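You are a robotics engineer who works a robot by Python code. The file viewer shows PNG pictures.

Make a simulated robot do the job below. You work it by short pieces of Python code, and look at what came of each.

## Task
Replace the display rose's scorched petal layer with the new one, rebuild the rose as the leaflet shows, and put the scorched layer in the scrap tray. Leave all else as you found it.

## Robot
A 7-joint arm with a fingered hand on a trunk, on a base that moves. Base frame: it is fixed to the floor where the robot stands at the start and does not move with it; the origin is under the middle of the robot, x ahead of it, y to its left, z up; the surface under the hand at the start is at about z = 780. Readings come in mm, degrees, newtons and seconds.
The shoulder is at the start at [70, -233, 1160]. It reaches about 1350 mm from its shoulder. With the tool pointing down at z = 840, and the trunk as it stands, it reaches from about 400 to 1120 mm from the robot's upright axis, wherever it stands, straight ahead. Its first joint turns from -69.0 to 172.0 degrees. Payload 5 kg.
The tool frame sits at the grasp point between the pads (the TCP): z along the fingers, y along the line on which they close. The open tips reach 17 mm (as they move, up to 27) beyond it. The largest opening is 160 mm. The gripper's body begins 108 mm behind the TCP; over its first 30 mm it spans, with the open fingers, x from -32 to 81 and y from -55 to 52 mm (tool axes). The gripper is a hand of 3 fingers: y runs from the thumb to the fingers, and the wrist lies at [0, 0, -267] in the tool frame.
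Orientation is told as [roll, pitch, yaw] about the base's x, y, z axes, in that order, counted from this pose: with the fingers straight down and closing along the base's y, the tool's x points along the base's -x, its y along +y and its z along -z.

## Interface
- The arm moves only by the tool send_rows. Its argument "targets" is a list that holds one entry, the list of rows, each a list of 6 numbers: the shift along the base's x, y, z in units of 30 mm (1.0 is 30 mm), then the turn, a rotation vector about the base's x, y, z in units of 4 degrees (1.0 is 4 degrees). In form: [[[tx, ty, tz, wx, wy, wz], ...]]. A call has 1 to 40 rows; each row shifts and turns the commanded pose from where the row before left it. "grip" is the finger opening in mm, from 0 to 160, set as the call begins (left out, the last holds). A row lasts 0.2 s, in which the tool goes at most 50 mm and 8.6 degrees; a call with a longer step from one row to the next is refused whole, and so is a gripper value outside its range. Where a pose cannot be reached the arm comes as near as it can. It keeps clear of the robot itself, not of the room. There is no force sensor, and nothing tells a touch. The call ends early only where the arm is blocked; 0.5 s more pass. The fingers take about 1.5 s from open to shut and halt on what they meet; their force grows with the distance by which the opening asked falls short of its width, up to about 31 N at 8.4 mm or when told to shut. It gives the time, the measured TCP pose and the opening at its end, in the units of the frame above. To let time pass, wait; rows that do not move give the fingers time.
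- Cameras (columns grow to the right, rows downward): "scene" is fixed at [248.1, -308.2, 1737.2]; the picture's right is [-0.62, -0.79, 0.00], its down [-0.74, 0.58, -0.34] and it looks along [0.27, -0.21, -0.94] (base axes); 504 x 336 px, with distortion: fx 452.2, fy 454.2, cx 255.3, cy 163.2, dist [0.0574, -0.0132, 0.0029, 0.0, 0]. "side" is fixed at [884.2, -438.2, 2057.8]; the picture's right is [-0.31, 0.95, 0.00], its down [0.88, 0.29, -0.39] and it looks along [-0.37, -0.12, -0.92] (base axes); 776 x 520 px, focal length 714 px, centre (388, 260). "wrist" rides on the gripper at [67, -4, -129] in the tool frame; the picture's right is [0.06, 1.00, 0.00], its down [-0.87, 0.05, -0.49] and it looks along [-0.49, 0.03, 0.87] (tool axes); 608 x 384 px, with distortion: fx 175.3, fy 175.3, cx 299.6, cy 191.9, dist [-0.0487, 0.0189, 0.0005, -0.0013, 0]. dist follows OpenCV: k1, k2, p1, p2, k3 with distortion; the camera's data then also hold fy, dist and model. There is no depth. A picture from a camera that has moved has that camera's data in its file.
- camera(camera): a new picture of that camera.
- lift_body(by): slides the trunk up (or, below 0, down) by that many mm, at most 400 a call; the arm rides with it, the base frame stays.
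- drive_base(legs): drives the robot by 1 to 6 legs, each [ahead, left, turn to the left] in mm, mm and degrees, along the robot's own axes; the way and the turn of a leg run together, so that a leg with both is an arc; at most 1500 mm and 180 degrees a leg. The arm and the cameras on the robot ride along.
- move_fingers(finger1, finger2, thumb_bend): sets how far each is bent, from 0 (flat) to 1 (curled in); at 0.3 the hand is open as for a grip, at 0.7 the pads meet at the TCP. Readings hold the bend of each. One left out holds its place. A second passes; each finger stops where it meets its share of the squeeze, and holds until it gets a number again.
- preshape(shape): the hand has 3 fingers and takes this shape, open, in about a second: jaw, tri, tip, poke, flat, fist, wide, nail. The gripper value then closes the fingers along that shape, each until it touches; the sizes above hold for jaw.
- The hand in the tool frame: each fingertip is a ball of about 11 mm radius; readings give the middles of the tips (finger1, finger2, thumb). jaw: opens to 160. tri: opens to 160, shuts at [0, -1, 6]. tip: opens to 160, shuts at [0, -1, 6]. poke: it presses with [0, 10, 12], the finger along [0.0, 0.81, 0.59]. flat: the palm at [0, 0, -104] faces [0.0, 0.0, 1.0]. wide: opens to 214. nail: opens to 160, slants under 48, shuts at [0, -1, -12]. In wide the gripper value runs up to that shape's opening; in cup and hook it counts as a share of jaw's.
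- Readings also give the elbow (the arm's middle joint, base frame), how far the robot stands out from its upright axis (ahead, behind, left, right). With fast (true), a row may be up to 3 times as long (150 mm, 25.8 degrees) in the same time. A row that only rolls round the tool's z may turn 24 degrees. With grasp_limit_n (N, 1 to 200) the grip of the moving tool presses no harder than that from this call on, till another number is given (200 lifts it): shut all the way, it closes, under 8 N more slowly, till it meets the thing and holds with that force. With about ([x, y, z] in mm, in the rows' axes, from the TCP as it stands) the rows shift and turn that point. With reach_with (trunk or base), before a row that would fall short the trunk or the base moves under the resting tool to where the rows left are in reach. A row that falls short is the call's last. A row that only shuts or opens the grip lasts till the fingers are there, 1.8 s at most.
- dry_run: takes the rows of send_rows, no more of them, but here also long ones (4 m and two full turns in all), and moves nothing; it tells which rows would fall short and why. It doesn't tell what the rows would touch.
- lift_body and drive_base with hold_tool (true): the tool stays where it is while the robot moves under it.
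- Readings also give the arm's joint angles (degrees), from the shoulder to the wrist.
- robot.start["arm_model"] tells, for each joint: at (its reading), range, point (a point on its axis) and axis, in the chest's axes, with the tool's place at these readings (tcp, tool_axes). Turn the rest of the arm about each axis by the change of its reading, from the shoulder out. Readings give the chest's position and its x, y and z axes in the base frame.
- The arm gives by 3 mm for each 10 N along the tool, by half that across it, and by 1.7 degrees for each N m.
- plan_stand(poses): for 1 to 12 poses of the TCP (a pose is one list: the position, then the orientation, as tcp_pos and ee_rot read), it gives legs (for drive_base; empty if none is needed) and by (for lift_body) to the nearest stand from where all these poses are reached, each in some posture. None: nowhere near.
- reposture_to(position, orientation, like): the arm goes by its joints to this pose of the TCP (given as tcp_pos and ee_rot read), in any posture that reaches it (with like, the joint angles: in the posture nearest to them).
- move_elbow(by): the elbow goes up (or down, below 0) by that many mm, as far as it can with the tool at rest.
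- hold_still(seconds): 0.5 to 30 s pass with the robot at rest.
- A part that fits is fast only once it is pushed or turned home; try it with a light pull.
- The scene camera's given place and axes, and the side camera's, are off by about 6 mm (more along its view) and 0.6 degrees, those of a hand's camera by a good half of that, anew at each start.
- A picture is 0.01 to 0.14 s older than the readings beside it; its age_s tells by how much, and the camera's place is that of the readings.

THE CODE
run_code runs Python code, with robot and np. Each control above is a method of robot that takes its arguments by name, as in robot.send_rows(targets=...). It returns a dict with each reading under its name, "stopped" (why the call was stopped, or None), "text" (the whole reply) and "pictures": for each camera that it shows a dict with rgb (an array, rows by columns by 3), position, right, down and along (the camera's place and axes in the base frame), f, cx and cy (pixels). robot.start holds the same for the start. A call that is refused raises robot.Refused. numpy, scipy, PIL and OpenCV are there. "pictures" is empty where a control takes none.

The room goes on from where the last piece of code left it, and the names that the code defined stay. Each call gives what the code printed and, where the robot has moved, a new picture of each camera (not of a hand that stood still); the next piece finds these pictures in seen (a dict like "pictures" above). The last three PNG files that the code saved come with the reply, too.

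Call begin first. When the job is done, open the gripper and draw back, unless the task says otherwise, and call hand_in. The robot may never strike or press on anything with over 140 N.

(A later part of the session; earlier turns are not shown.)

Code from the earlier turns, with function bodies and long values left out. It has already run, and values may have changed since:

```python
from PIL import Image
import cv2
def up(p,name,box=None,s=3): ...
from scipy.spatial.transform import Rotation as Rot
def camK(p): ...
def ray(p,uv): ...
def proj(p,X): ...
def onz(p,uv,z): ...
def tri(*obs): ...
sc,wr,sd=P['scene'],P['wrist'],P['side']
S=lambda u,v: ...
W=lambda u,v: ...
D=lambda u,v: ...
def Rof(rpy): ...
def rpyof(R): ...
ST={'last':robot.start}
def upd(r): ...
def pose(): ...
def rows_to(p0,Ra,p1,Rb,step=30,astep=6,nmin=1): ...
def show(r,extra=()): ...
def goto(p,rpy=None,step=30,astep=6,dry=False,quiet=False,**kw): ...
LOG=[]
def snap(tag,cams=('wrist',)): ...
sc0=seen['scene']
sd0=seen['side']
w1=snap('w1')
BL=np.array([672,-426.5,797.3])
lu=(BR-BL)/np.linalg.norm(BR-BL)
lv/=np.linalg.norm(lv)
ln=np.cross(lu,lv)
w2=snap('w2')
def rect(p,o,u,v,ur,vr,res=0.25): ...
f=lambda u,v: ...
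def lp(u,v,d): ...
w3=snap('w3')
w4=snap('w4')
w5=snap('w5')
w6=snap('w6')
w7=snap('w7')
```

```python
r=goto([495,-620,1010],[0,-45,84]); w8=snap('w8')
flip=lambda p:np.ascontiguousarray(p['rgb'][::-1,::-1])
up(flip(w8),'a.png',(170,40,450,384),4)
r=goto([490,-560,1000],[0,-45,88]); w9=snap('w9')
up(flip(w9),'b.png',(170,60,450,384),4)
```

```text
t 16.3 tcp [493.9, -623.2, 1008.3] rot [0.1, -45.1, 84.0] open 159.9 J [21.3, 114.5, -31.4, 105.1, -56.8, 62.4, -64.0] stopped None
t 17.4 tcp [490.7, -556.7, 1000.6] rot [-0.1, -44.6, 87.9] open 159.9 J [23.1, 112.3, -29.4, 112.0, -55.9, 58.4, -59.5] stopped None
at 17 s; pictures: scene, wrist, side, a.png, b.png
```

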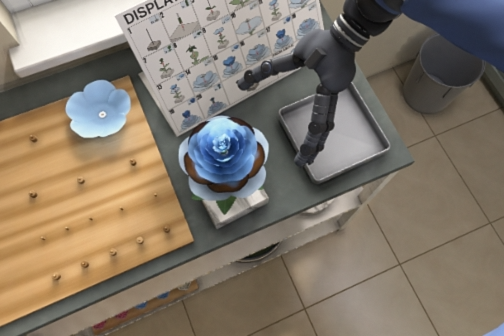

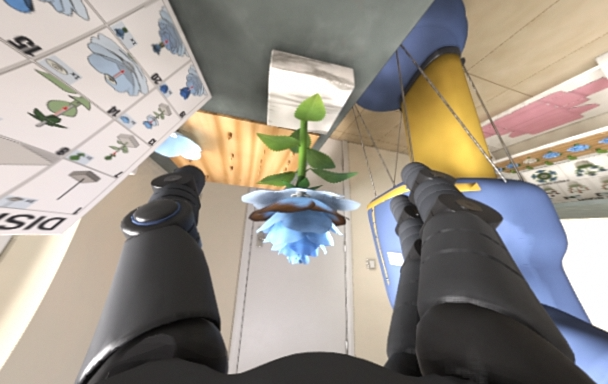

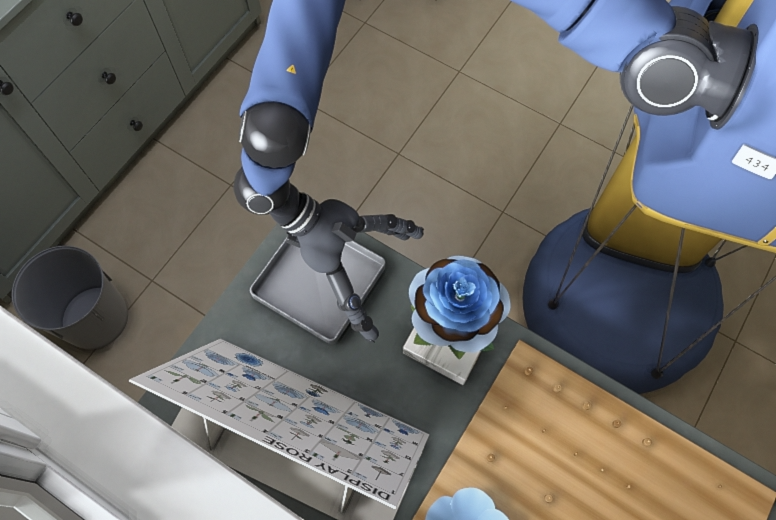

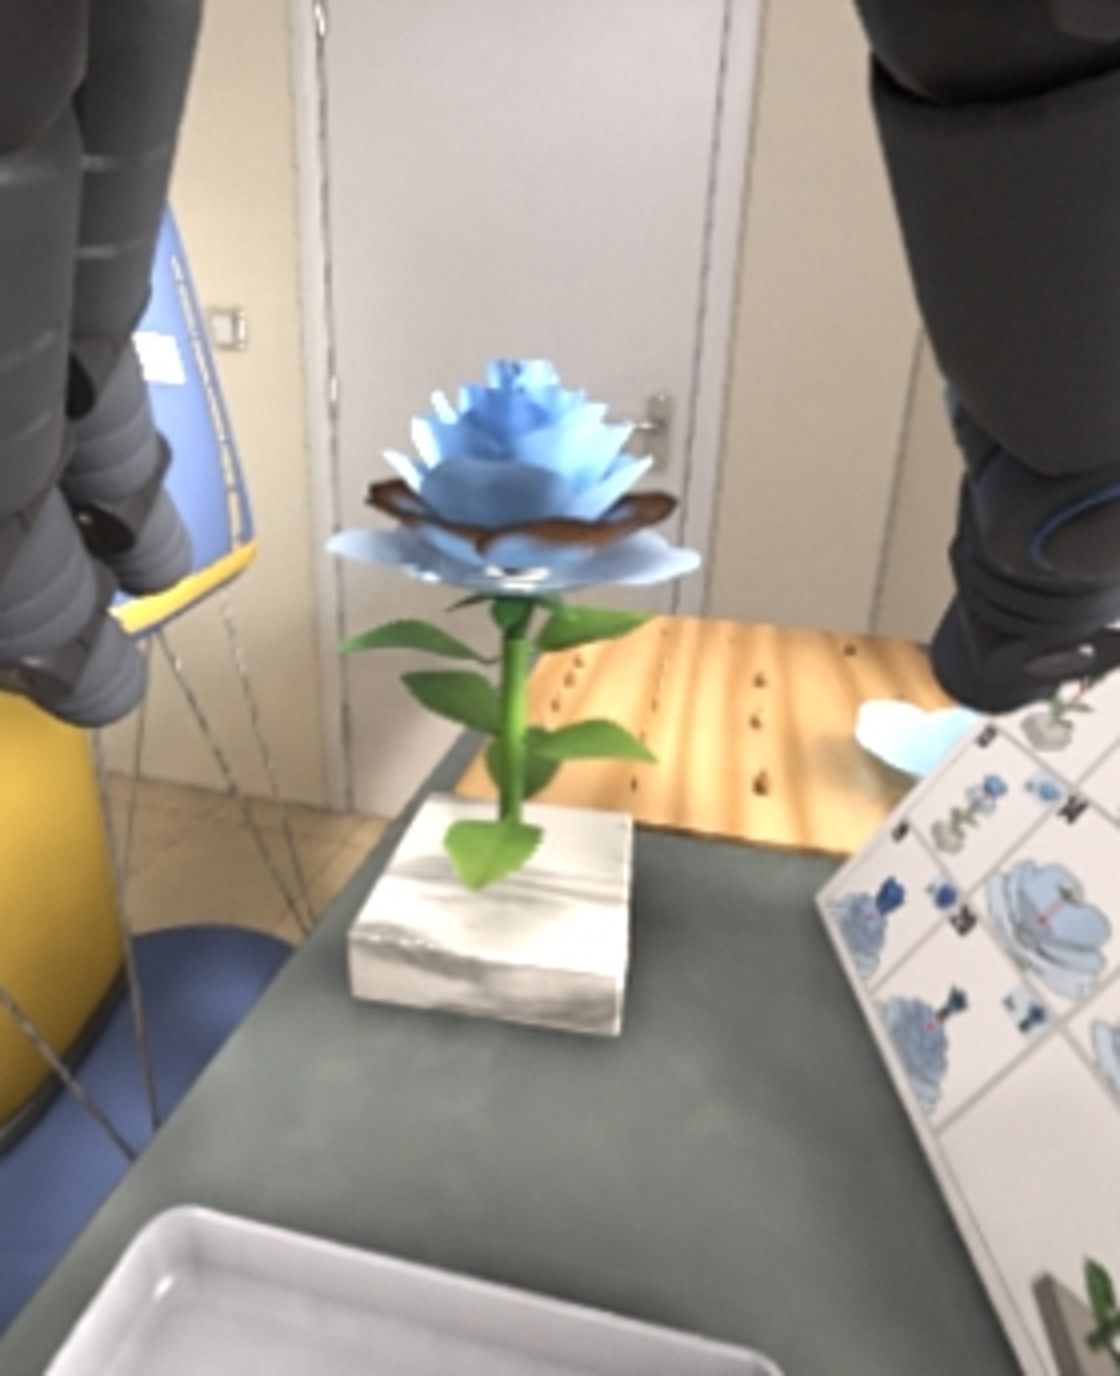

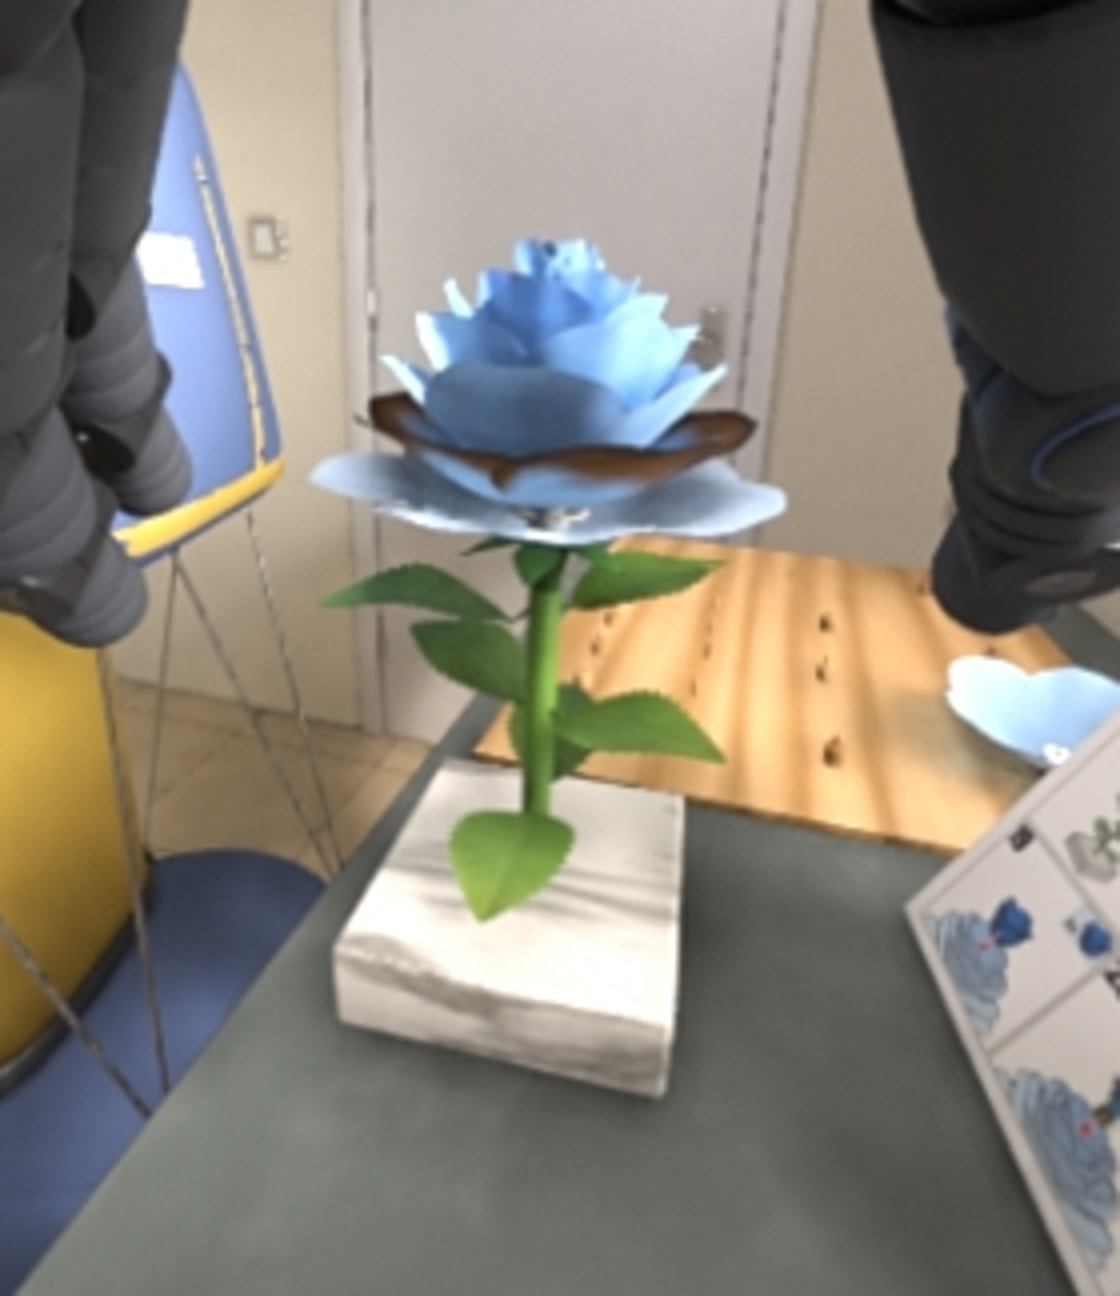

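```python
from PIL import ImageDraw
def rectg(p,o,u,v,ur,vr,res=0.15,g=10,name=None,gain=1,marks=(),grid=True):
    o=np.array(o,float);u=np.array(u,float);v=np.array(v,float)
    a=rect(p,o,u,v,ur,vr,res)
    if gain!=1: a=np.clip(a.astype(float)*gain,0,255).astype(np.uint8)
    im=Image.fromarray(a).convert('RGBA'); ov=Image.new('RGBA',im.size,(0,0,0,0)); d=ImageDraw.Draw(ov)
    for x in np.arange(np.ceil(ur[0]/g)*g,ur[1],g):
        px=(x-ur[0])/res; d.line([(px,0),(px,im.height if grid else 12)],fill=(255,0,0,150 if x==0 else 60)); d.text((px+2,2),'%g'%x,fill=(255,0,0,255))
    for y in np.arange(np.ceil(vr[0]/g)*g,vr[1],g):
        py=(vr[1]-y)/res; d.line([(0,py),(im.width if grid else 12,py)],fill=(255,0,0,150 if y==0 else 60)); d.text((2,py+2),'%g'%y,fill=(255,0,0,255))
    for m in marks:
        px=(m[0]-ur[0])/res;py=(vr[1]-m[1])/res
        rr=m[2]/res if len(m)>2 else 3
        d.ellipse([px-rr,py-rr,px+rr,py+rr],outline=(0,255,0,255))
    im=Image.alpha_composite(im,ov).convert('RGB')
    if name: im.save(name)
    return im
def hcat(ims,name=None,cols=None):
    cols=cols or len(ims); w=max(i.width for i in ims);h=max(i.height for i in ims)
    rows=(len(ims)+cols-1)//cols
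    o=Image.new('RGB',(w*cols,h*rows))
    for k,i in enumerate(ims): o.paste(i,((k%cols)*w,(k//cols)*h))
    if name:o.save(name)
    return o
rectg(w9,[492,-442,0],[1,0,0],[0,0,1],(-100,100),(940,1090),0.15,name='a.png')
r=goto([490,-570,1080],[0,-30,80]); w10=snap('w10')
r=goto([500,-520,1140],[0,-10,50]); w11=snap('w11')
r=goto([500,-442,1130],[0,0,0]); w12=snap('w12')
r=goto([550,-442,1110],[0,0,0]); w13=snap('w13')
up(w13,'b.png',(180,0,420,220),5)
up(w12,'c.png',(180,0,420,220),5)
```

```text
t 18.4 tcp [489.5, -571.8, 1080.2] rot [0.1, -30.0, 80.1] open 159.9 J [21.7, 120.6, -19.4, 114.9, -60.9, 53.0, -50.2] stopped None
t 20.3 tcp [501.1, -520.1, 1139.3] rot [-0.1, -10.3, 50.0] open 159.9 J [13.6, 129.3, -0.2, 123.6, -65.8, 41.8, -8.7] stopped None
t 22.5 tcp [500.7, -440.8, 1131.9] rot [0.0, 0.0, 0.0] open 159.9 J [1.2, 135.3, 14.4, 128.1, -67.2, 42.6, 52.7] stopped None
t 23.8 tcp [550.1, -441.4, 1107.9] rot [0.0, 0.1, 0.0] open 159.9 J [-6.4, 135.7, 16.6, 123.8, -65.5, 39.8, 52.5] stopped None
at 24 s; pictures: scene, wrist, side, a.png, b.png, c.png
```

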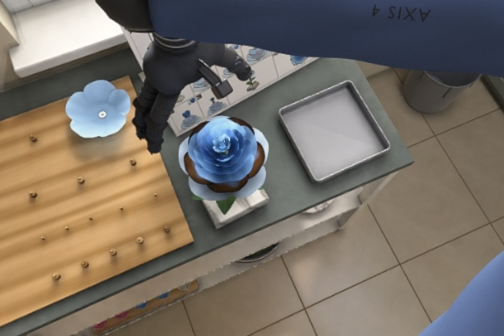

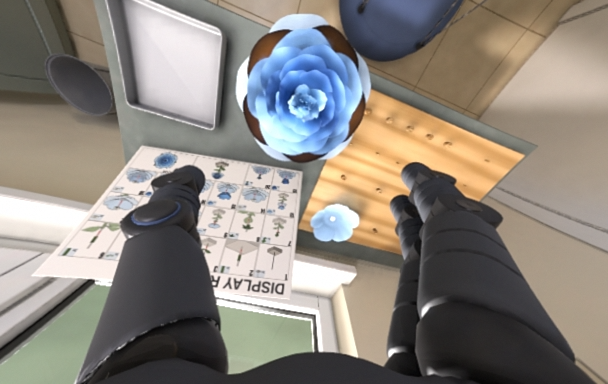

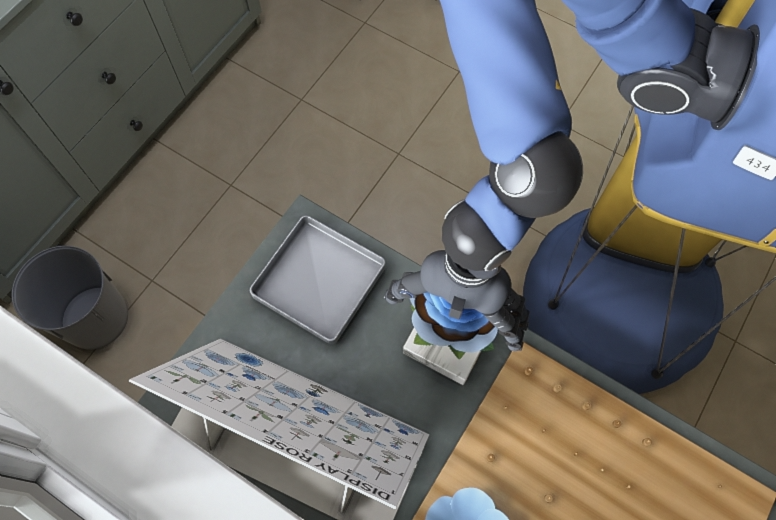

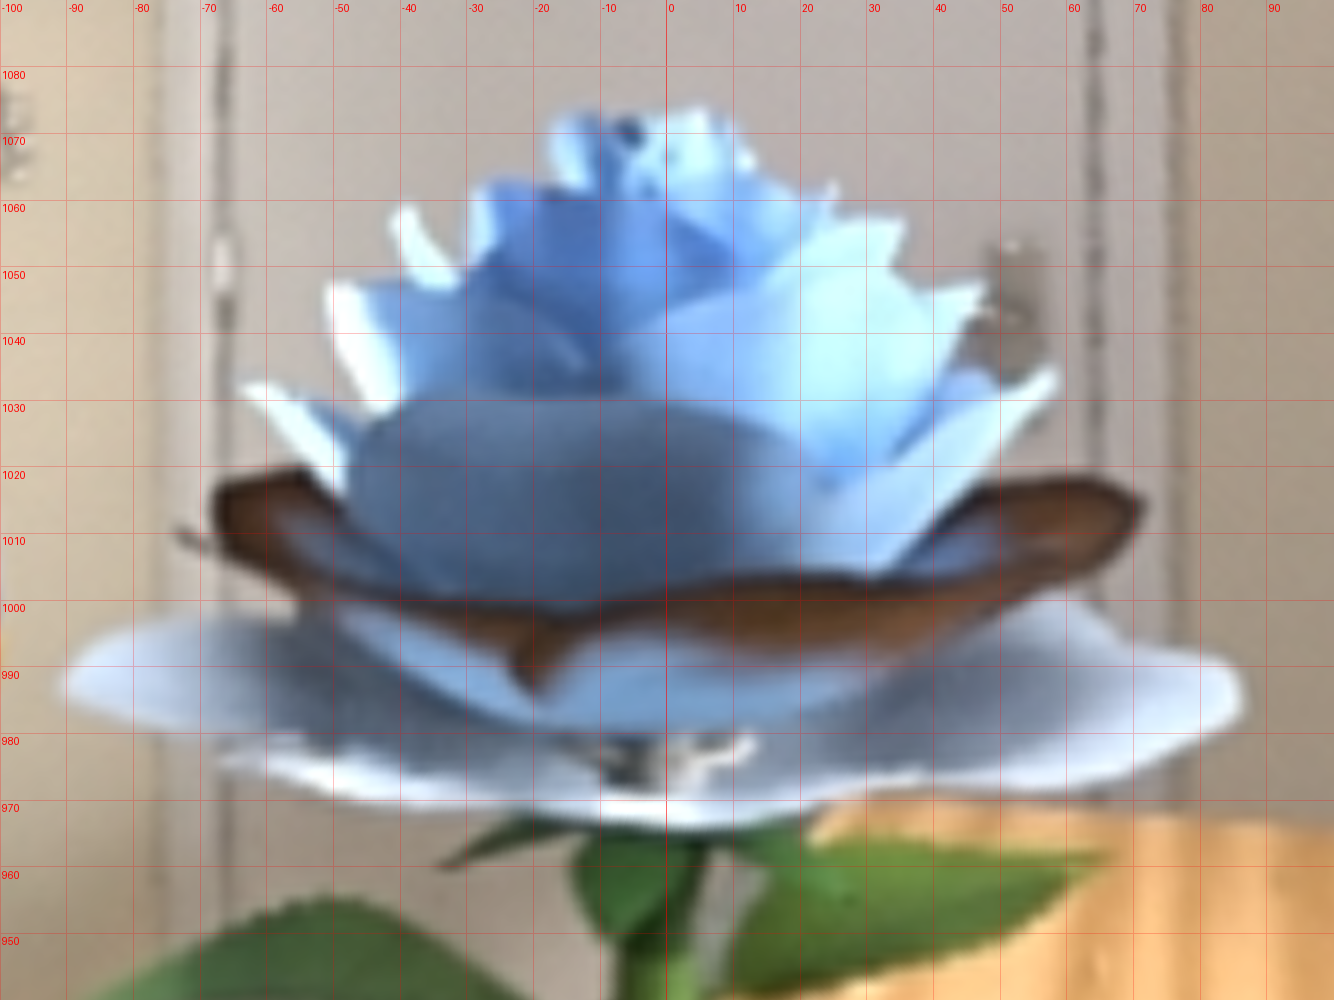

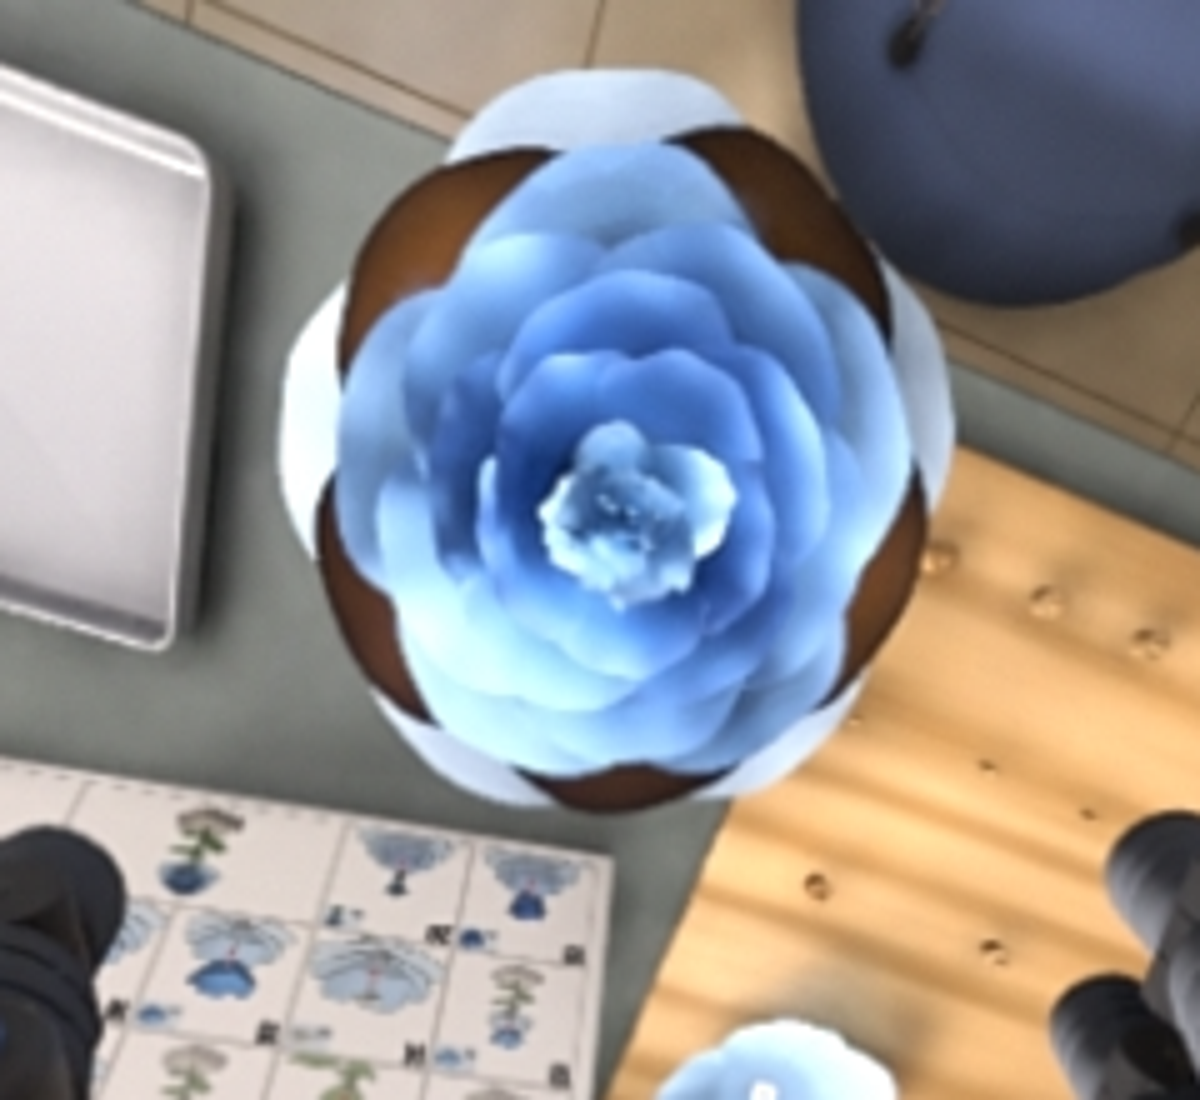

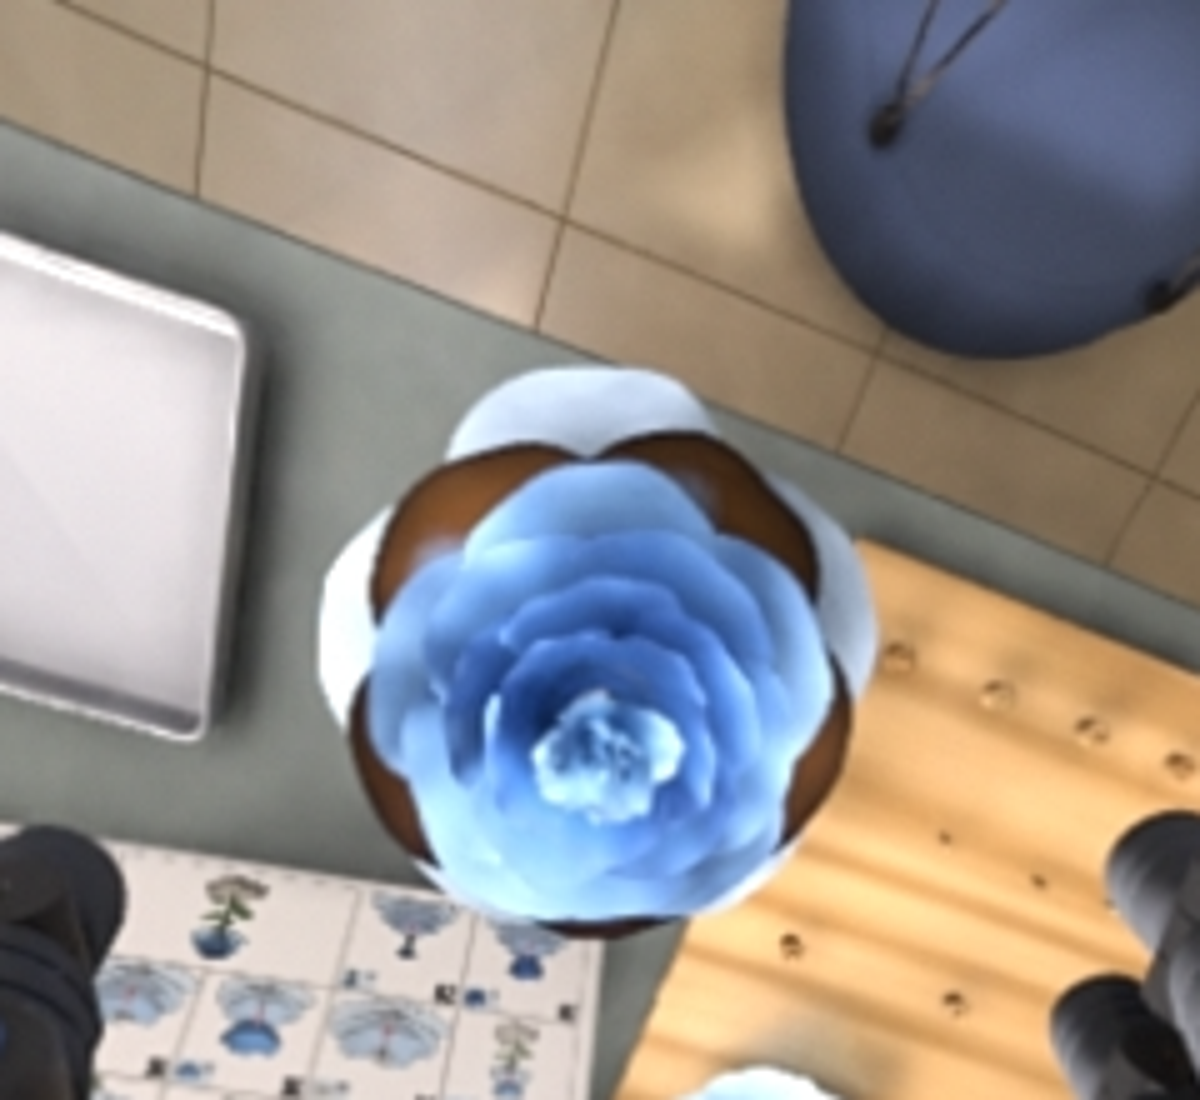

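```python
r=goto([600,-400,1150],[0,0,0]); w14=snap('w14')
r=goto([660,-200,1130],[0,0,-15]); w15=snap('w15')
r=goto([670,-170,1000],[0,0,-15]); w16=snap('w16')
r=goto([680,-170,900],[0,0,-15]); w17=snap('w17')
up(w17,'a.png',(100,0,500,250),4)
```

```text
t 25.6 tcp [596.9, -400.5, 1151.4] rot [0.0, 0.1, 0.0] open 159.9 J [-12.3, 139.1, 25.3, 117.6, -68.2, 43.6, 53.3] stopped None
t 28.3 tcp [661.9, -200.7, 1128.3] rot [0.2, -0.2, -15.1] open 159.9 J [-33.1, 146.7, 51.8, 113.6, -70.0, 40.2, 86.7] stopped None
t 29.8 tcp [669.3, -169.5, 1000.9] rot [-0.1, 0.1, -15.1] open 159.9 J [-45.3, 146.9, 55.0, 117.4, -66.4, 28.4, 94.0] stopped None
t 31.2 tcp [679.4, -168.8, 898.3] rot [0.0, 0.1, -15.1] open 159.9 J [-54.3, 146.9, 53.6, 117.6, -63.3, 18.9, 94.6] stopped None
at 31 s; pictures: scene, wrist, side, a.png
```

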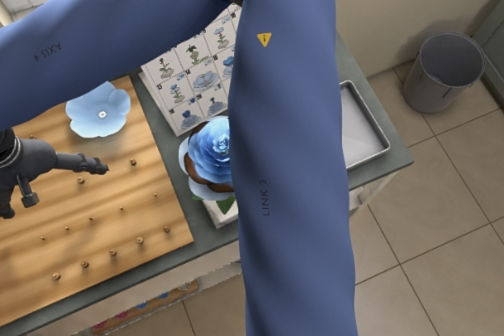

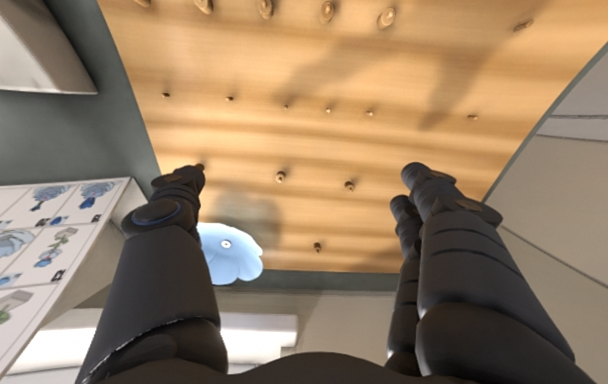

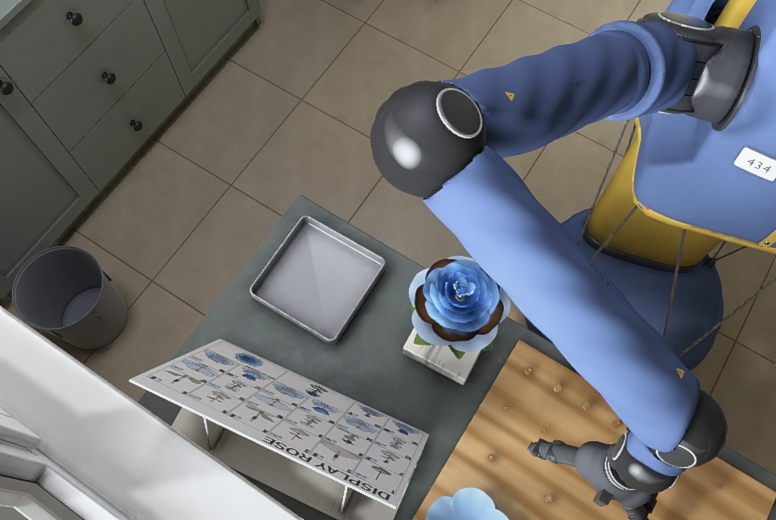

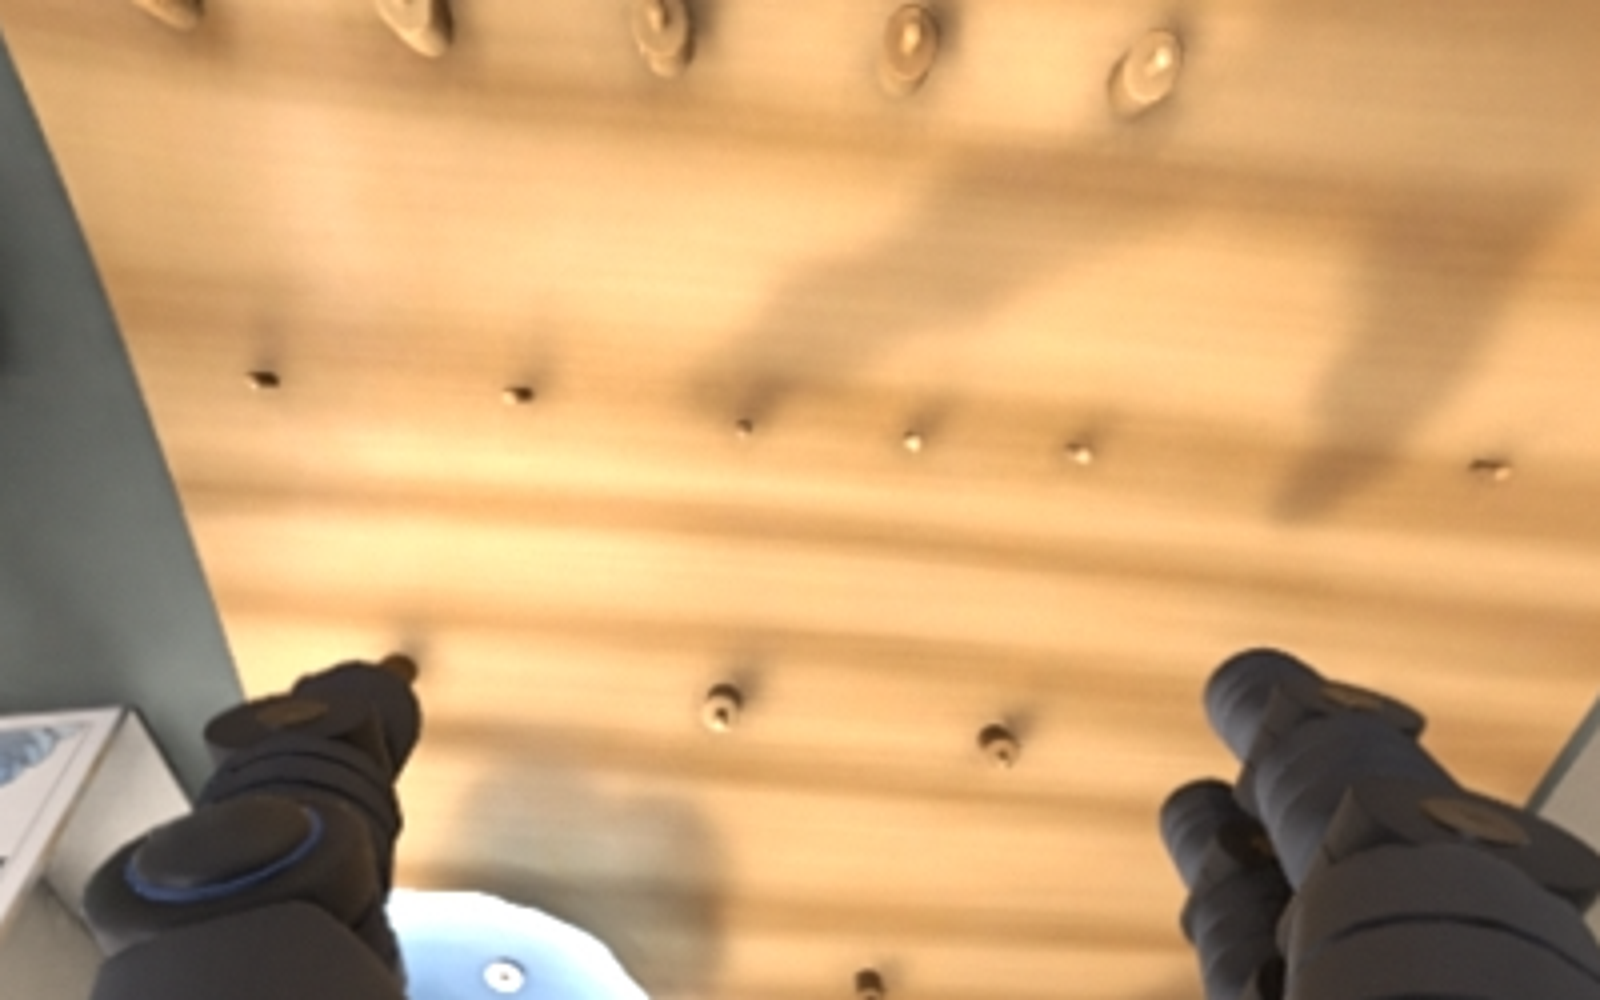

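```python
def armclear(r=None):
    r=r or ST['last']; e=np.array(r['elbow']); p=np.array(r['tcp_pos']); w=p+Rof(r['ee_rot'])@np.array([0,0,-267.])
    ts=np.linspace(0,1,50)[:,None]; pts=e+(w-e)*ts
    return round(float(np.linalg.norm(pts-np.array([490,-442,1020]),axis=1).min()-70))
print(ST['last']['elbow'],armclear())
goto([720,-170,850],[0,-25,-15],dry=True)
r=goto([720,-170,860],[0,-25,-15]); w18=snap('w18'); print(r['elbow'],armclear())
up(flip(w18),'a.png',(100,100,500,384),4)
r=goto([640,-150,850],[0,-25,-15]); w19=snap('w19'); print(r['elbow'],armclear())
up(flip(w19),'b.png',(100,100,500,384),4)
```

```text
[478.9, -510.9, 1424.7] 234
every row is in reach
fingertips at the last pose, as now bent (base frame): [[733.0, -81.0, 839.0], [759.0, -88.0, 852.0], [699.0, -260.0, 847.0]]
t 33.3 tcp [721.1, -171.8, 860.5] rot [0.0, -25.3, -15.0] open 159.9 J [-63.1, 146.9, 60.0, 125.6, -71.5, -14.7, 103.8] stopped None
[514.3, -511.7, 1366.6] 183
t 35.0 tcp [656.2, -156.5, 853.0] rot [0.6, -24.7, -14.7] open 159.9 J [-65.6, 146.9, 64.6, 133.3, -76.8, -16.3, 112.2] stopped None
[519.2, -512.7, 1339.7] 165
at 35 s; pictures: scene, wrist, side, a.png, b.png
```

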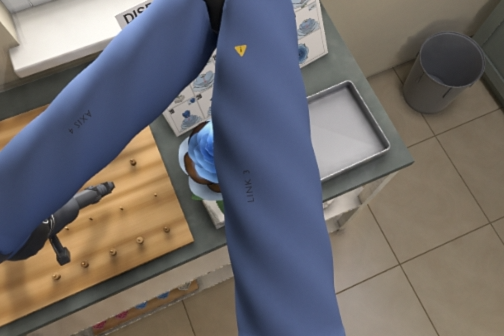

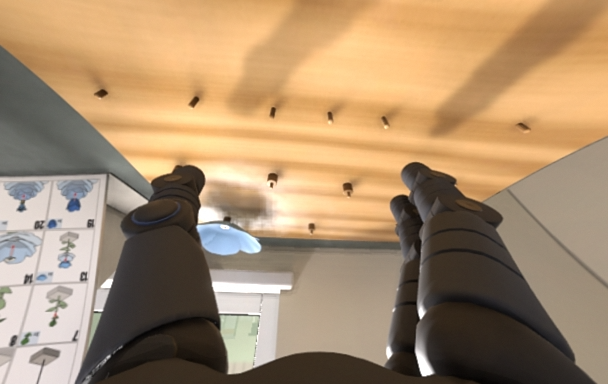

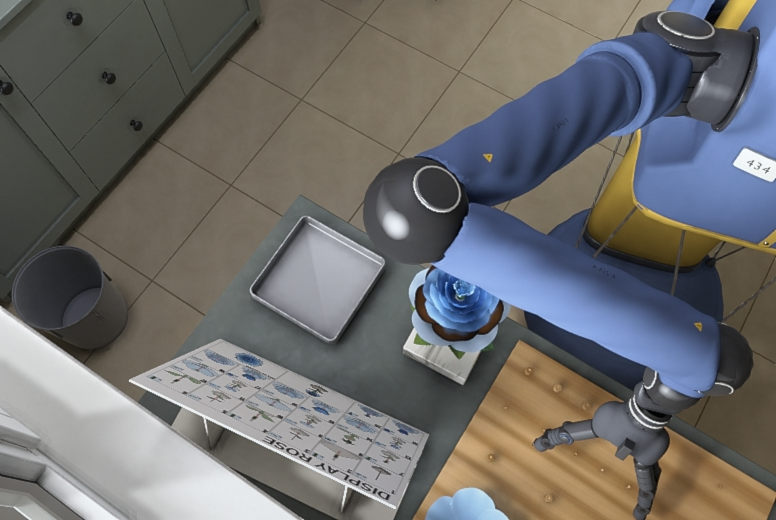

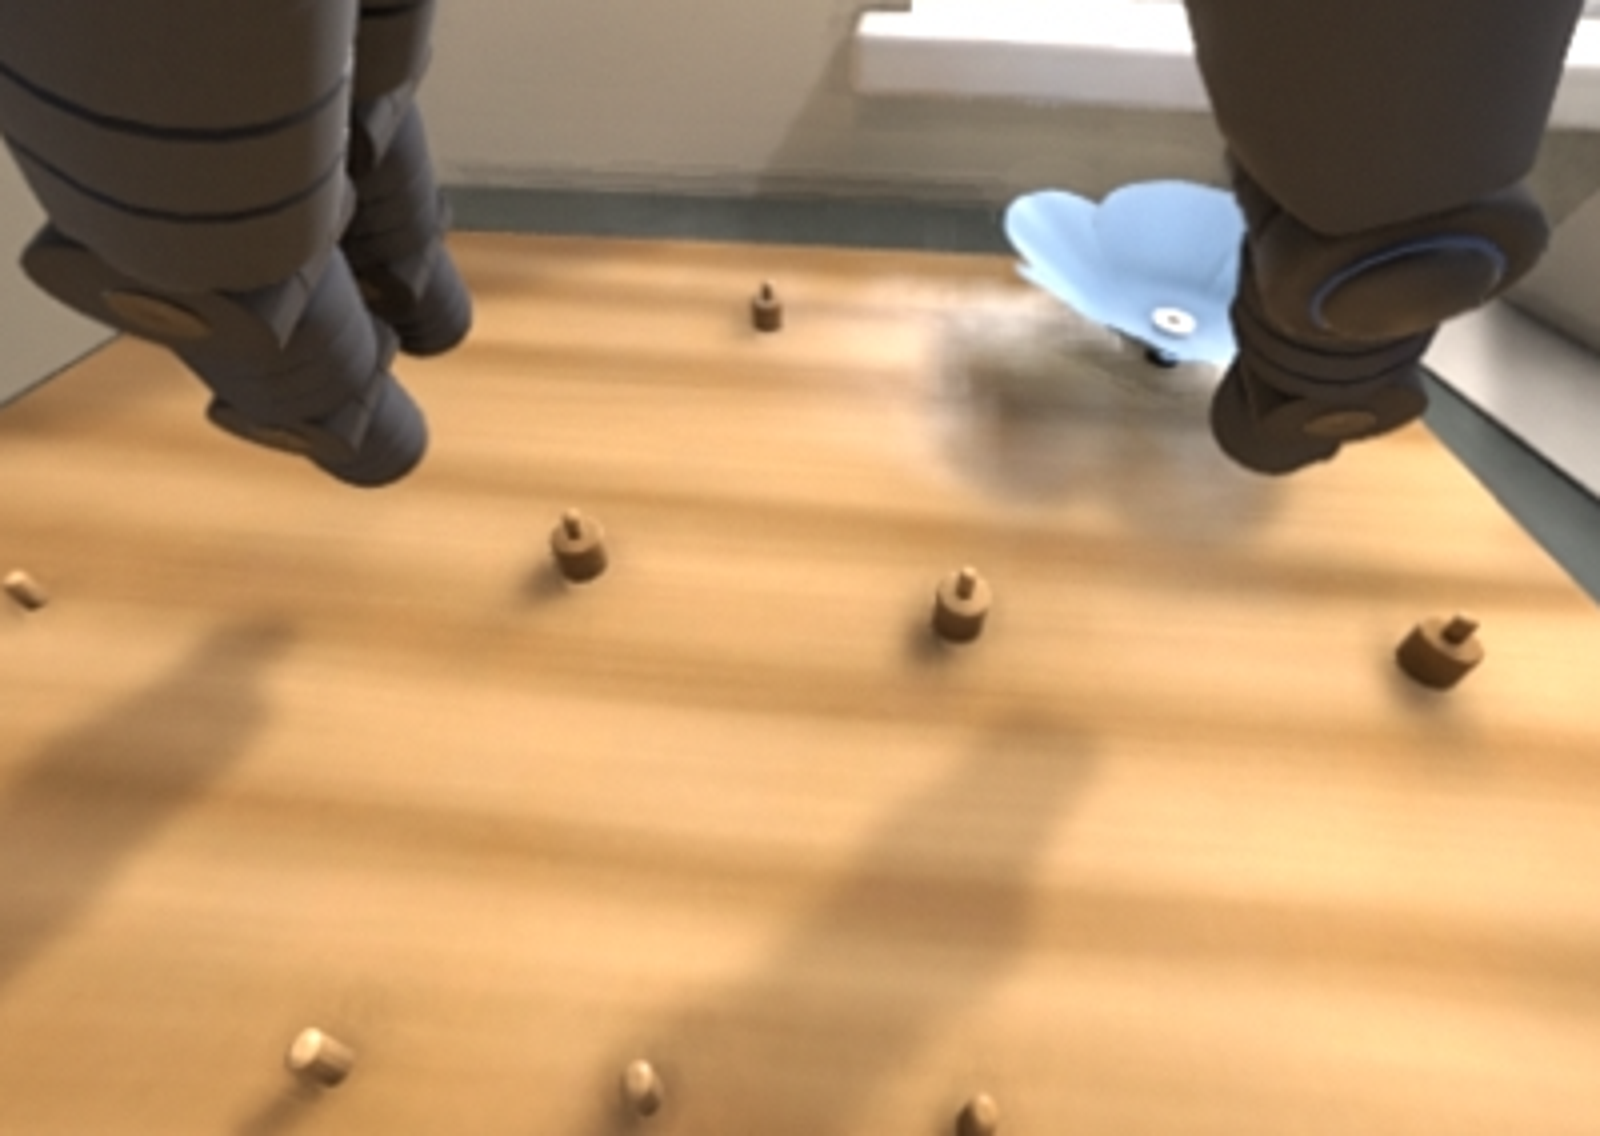

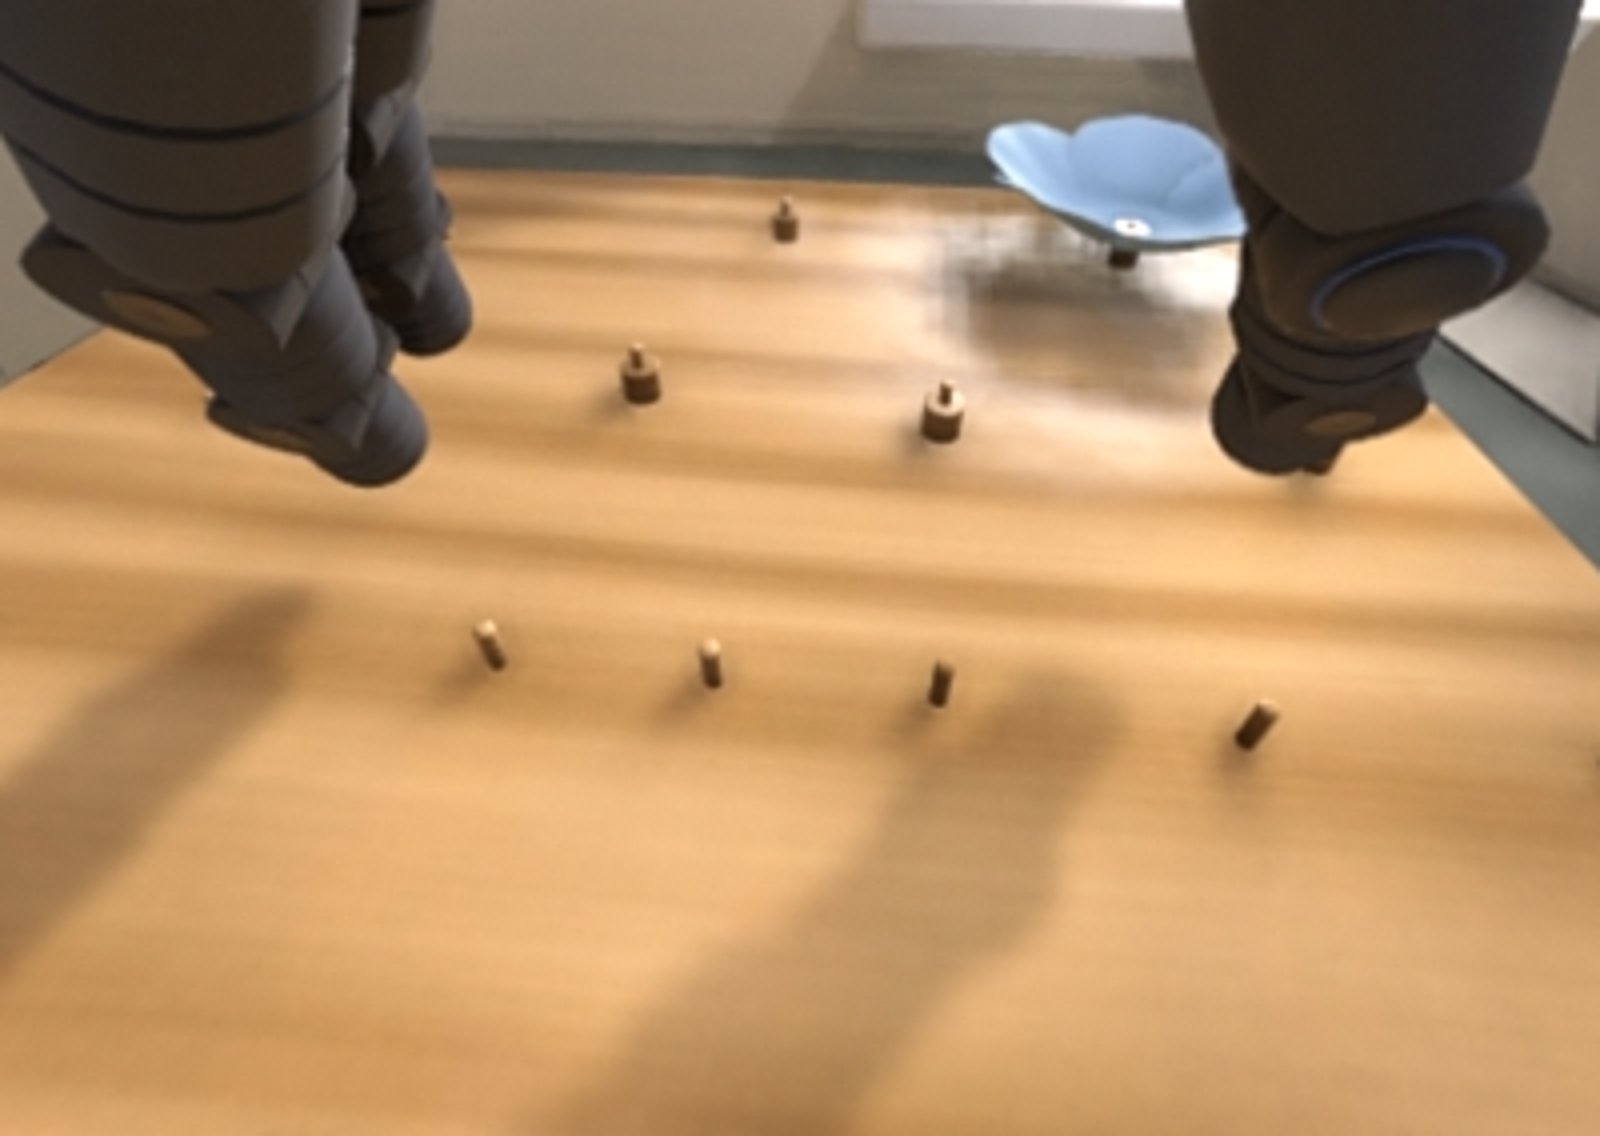

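```python
r=goto([680,-200,1000],[0,0,-15]); w20=snap('w20')
poses=[[490,-442,1130,0,0,-22],[490,-442,980,0,0,-22],[524,-233,815,0,0,-22],[709,-204,830,0,0,-22],[810,-325,830,0,0,-22],[465,-710,830,0,0,-22],[603,-238,830,0,0,-22],[490,-442,1130,0,0,90]]
print(robot.plan_stand(poses=poses)['text'])
AM=robot.start['arm_model']
def fk(q):
    T=np.eye(4); pts=[]
    for i in range(7):
        a=np.array(AM['axis'][i]);a/=np.linalg.norm(a);p=np.array(AM['point'][i])
        pts.append(T[:3,:3]@p+T[:3,3])
        R=Rot.from_rotvec(a*np.radians(q[i]-AM['at'][i])).as_matrix()
        M=np.eye(4);M[:3,:3]=R;M[:3,3]=p-R@p;T=T@M
    return T[:3,:3]@np.array(AM['tcp'])+T[:3,3],T[:3,:3]@np.array(AM['tool_axes']).T,pts
from scipy.optimize import least_squares
RG=np.array(AM['range'])
def ik(p,rpy,chest,q0=None,hd=0):
    Rh=Rot.from_euler('z',hd,degrees=True).as_matrix()
    Rt=Rh.T@Rof(rpy);pt=Rh.T@(np.array(p)-np.array(chest))
    mid=RG.mean(1);half=(RG[:,1]-RG[:,0])/2
    def f(q):
        a,R,_=fk(q); return np.r_[a-pt,Rot.from_matrix(R@Rt.T).as_rotvec()*300,((q-mid)/half)**3*0.5]
    s=least_squares(f,np.clip(q0 or [0,125,10,115,-60,30,50],RG[:,0]+1,RG[:,1]-1),bounds=(RG[:,0],RG[:,1]))
    return s.x,np.linalg.norm(s.fun[:6]),Rh@fk(s.x)[2][3]+chest
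for ch in [(0,0,1160),(-100,100,1160),(-100,150,1300),(-120,200,1400)]:
    print(ch)
    for P_ in poses:
        q,e,el=ik(P_[:3],P_[3:],ch); print('  ',P_,q.round(),round(e,1),el.round())
```

```text
t 36.7 tcp [680.6, -199.9, 1000.9] rot [-0.2, 0.3, -14.8] open 159.9 J [-48.1, 143.4, 58.1, 115.4, -72.0, 27.5, 88.6] stopped None
legs: []
by: 0.0
(0, 0, 1160)
   [490, -442, 1130, 0, 0, -22] [  2. 135.  12. 128. -67.  42.  73.] 0.0 [  88. -621. 1564.]
   [490, -442, 980, 0, 0, -22] [ -9. 127.  10. 135. -61.  25.  79.] 0.0 [ 155. -669. 1501.]
   [524, -233, 815, 0, 0, -22] [-52. 139.  41. 137. -55.   5. 107.] 0.0 [ 432. -574. 1415.]
   [709, -204, 830, 0, 0, -22] [-58. 147.  47. 113. -58.  15.  96.] 0.0 [ 492. -514. 1397.]
   [810, -325, 830, 0, 0, -22] [-58. 145.  40.  97. -57.  22.  78.] 0.0 [ 483. -534. 1386.]
   [465, -710, 830, 0, 0, -22] [ -0. 119. -27. 115. -53.  16.  45.] 0.0 [ 102. -726. 1422.]
   [603, -238, 830, 0, 0, -22] [-52. 141.  42. 127. -56.  10. 101.] 0.0 [ 440. -564. 1416.]
   [490, -442, 1130, 0, 0, 90] [  2. 135.  12. 128. -67.  42. -39.] 0.0 [  89. -621. 1565.]
(-100, 100, 1160)
   [490, -442, 1130, 0, 0, -22] [ -7. 137.   7. 111. -67.  41.  58.] 0.0 [  56. -509. 1566.]
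   [490, -442, 980, 0, 0, -22] [-16. 129.   7. 117. -61.  28.  64.] 0.0 [  99. -562. 1495.]
   [524, -233, 815, 0, 0, -22] [-49. 135.  33. 123. -54.  11.  89.] 0.0 [ 297. -510. 1411.]
   [709, -204, 830, 0, 0, -22] [-59. 146.  41.  97. -57.  22.  80.] 0.0 [ 390. -425. 1385.]
   [810, -325, 830, 0, 0, -22] [-63. 147.  37.  76. -58.  31.  63.] 0.0 [ 412. -414. 1354.]
   [465, -710, 830, 0, 0, -22] [-20. 119. -13.  95. -53.  25.  37.] 0.0 [  93. -622. 1401.]
   [603, -238, 830, 0, 0, -22] [-52. 138.  35. 112. -55.  16.  84.] 0.0 [ 325. -485. 1409.]
   [490, -442, 1130, 0, 0, 90] [ -7. 137.   7. 111. -67.  42. -54.] 0.0 [  56. -509. 1566.]
(-100, 150, 1300)
   [490, -442, 1130, 0, 0, -22] [-13. 129.   2. 113. -61.  29.  58.] 0.0 [  84. -513. 1639.]
   [490, -442, 980, 0, 0, -22] [-26. 122.   4. 114. -55.  17.  60.] 0.0 [ 134. -550. 1559.]
   [524, -233, 815, 0, 0, -22] [-60. 134.  26. 117. -45.   2.  82.] 0.0 [ 334. -467. 1477.]
   [709, -204, 830, 0, 0, -22] [-66. 147.  31.  94. -43.  17.  80.] 1.4 [ 420. -367. 1470.]
   [810, -325, 830, 0, 0, -22] [-66. 147.  22.  79. -35.  27.  71.] 30.6 [ 418. -372. 1467.]
   [465, -710, 830, 0, 0, -22] [-39. 113.  -4.  85. -46.  21.  33.] 0.0 [ 132. -596. 1447.]
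   [603, -238, 830, 0, 0, -22] [-62. 137.  30. 108. -46.   9.  79.] 0.0 [ 358. -443. 1476.]
   [490, -442, 1130, 0, 0, 90] [-13. 129.   2. 113. -61.  29. -54.] 0.0 [  84. -513. 1640.]
(-120, 200, 1400)
   [490, -442, 1130, 0, 0, -22] [-23. 124.   1. 107. -57.  23.  54.] 0.0 [ 103. -490. 1683.]
   [490, -442, 980, 0, 0, -22] [-39. 120.   6. 106. -49.  13.  55.] 0.0 [ 155. -512. 1601.]
   [524, -233, 815, 0, 0, -22] [-66. 143.  13. 108. -26.   3.  81.] 0.0 [ 375. -360. 1555.]
   [709, -204, 830, 0, 0, -22] [-66. 147.  18.  94. -25.  14.  80.] 57.9 [ 397. -324. 1565.]
   [810, -325, 830, 0, 0, -22] [-66. 147.  11.  82. -18.  21.  76.] 96.9 [ 395. -328. 1563.]
   [465, -710, 830, 0, 0, -22] [-63. 118.   1.  72. -28.  28.  39.] 0.0 [ 200. -523. 1491.]
   [603, -238, 830, 0, 0, -22] [-66. 147.  12. 100. -24.  11.  81.] 5.5 [ 396. -327. 1564.]
   [490, -442, 1130, 0, 0, 90] [-23. 124.   1. 107. -57.  23. -58.] 0.0 [ 103. -490. 1683.]
at 37 s; pictures: scene, wrist, side
```

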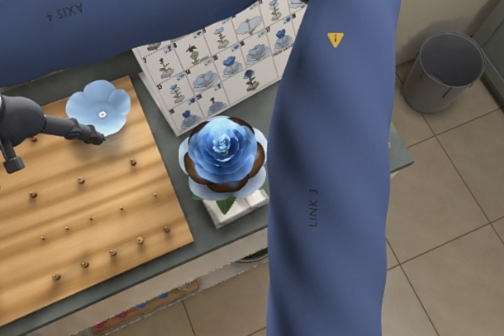

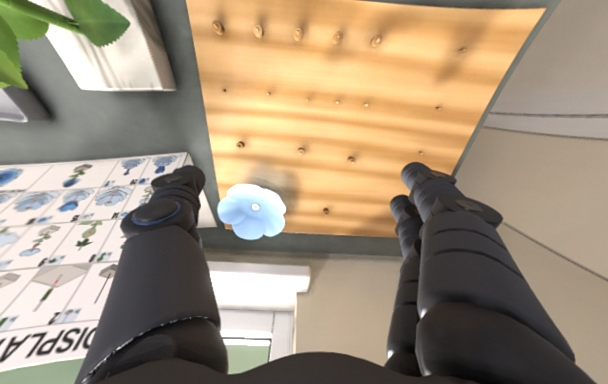

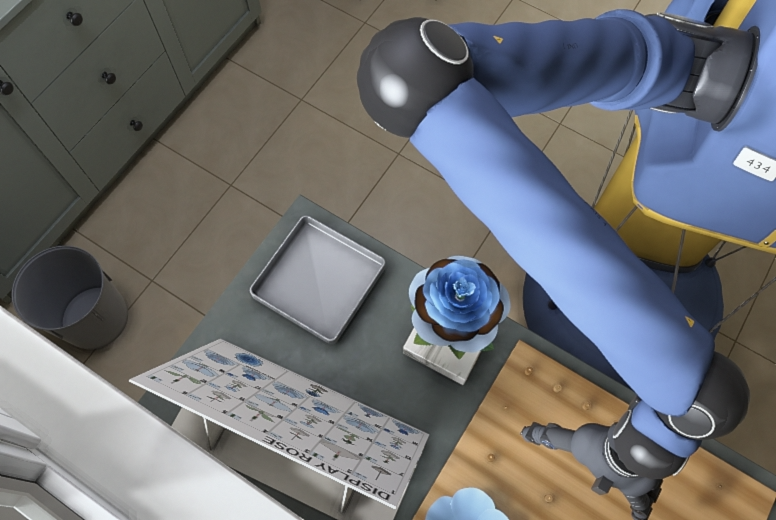

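```python
Ws=[p for p in LOG if p['cam']=='wrist']
offs=[];rs=[]
for p in Ws:
    Rt=Rof(p['rot']);K,d,R,c=camK(p)
    offs.append(Rt.T@(c-p['tcp'])); rs.append(Rt.T@R.T)
offs=np.array(offs); np.set_printoptions(precision=2,suppress=True)
print(offs.mean(0),offs.std(0)); Rm=Rot.from_matrix(np.array(rs)).mean()
print(Rm.as_matrix(),(Rot.from_matrix(np.array(rs))*Rm.inv()).as_rotvec(degrees=True).std(0))
MOFF=offs.mean(0);MR=Rm.as_matrix()
BL0=np.array([666.8,-425.2,793.1])
ims=[Image.fromarray(rect(p,BL0,lu,lv,(-20,450),(-20,310),1.0)) for p in [w1,w2,w3,w4,w5,w6,w7,w8,w9,w10,w11,w12,w13,w14,w15,w16,w17,w20,sc0,sd0]]
hcat(ims,'a.png',4)
```

```text
[  66.96   -2.91 -128.04] [1.03 0.77 0.89]
[[ 0.06 -0.87 -0.49]
 [ 1.    0.05  0.03]
 [-0.   -0.49  0.87]] [0.08 0.09 0.08]
at 37 s; pictures: a.png
```

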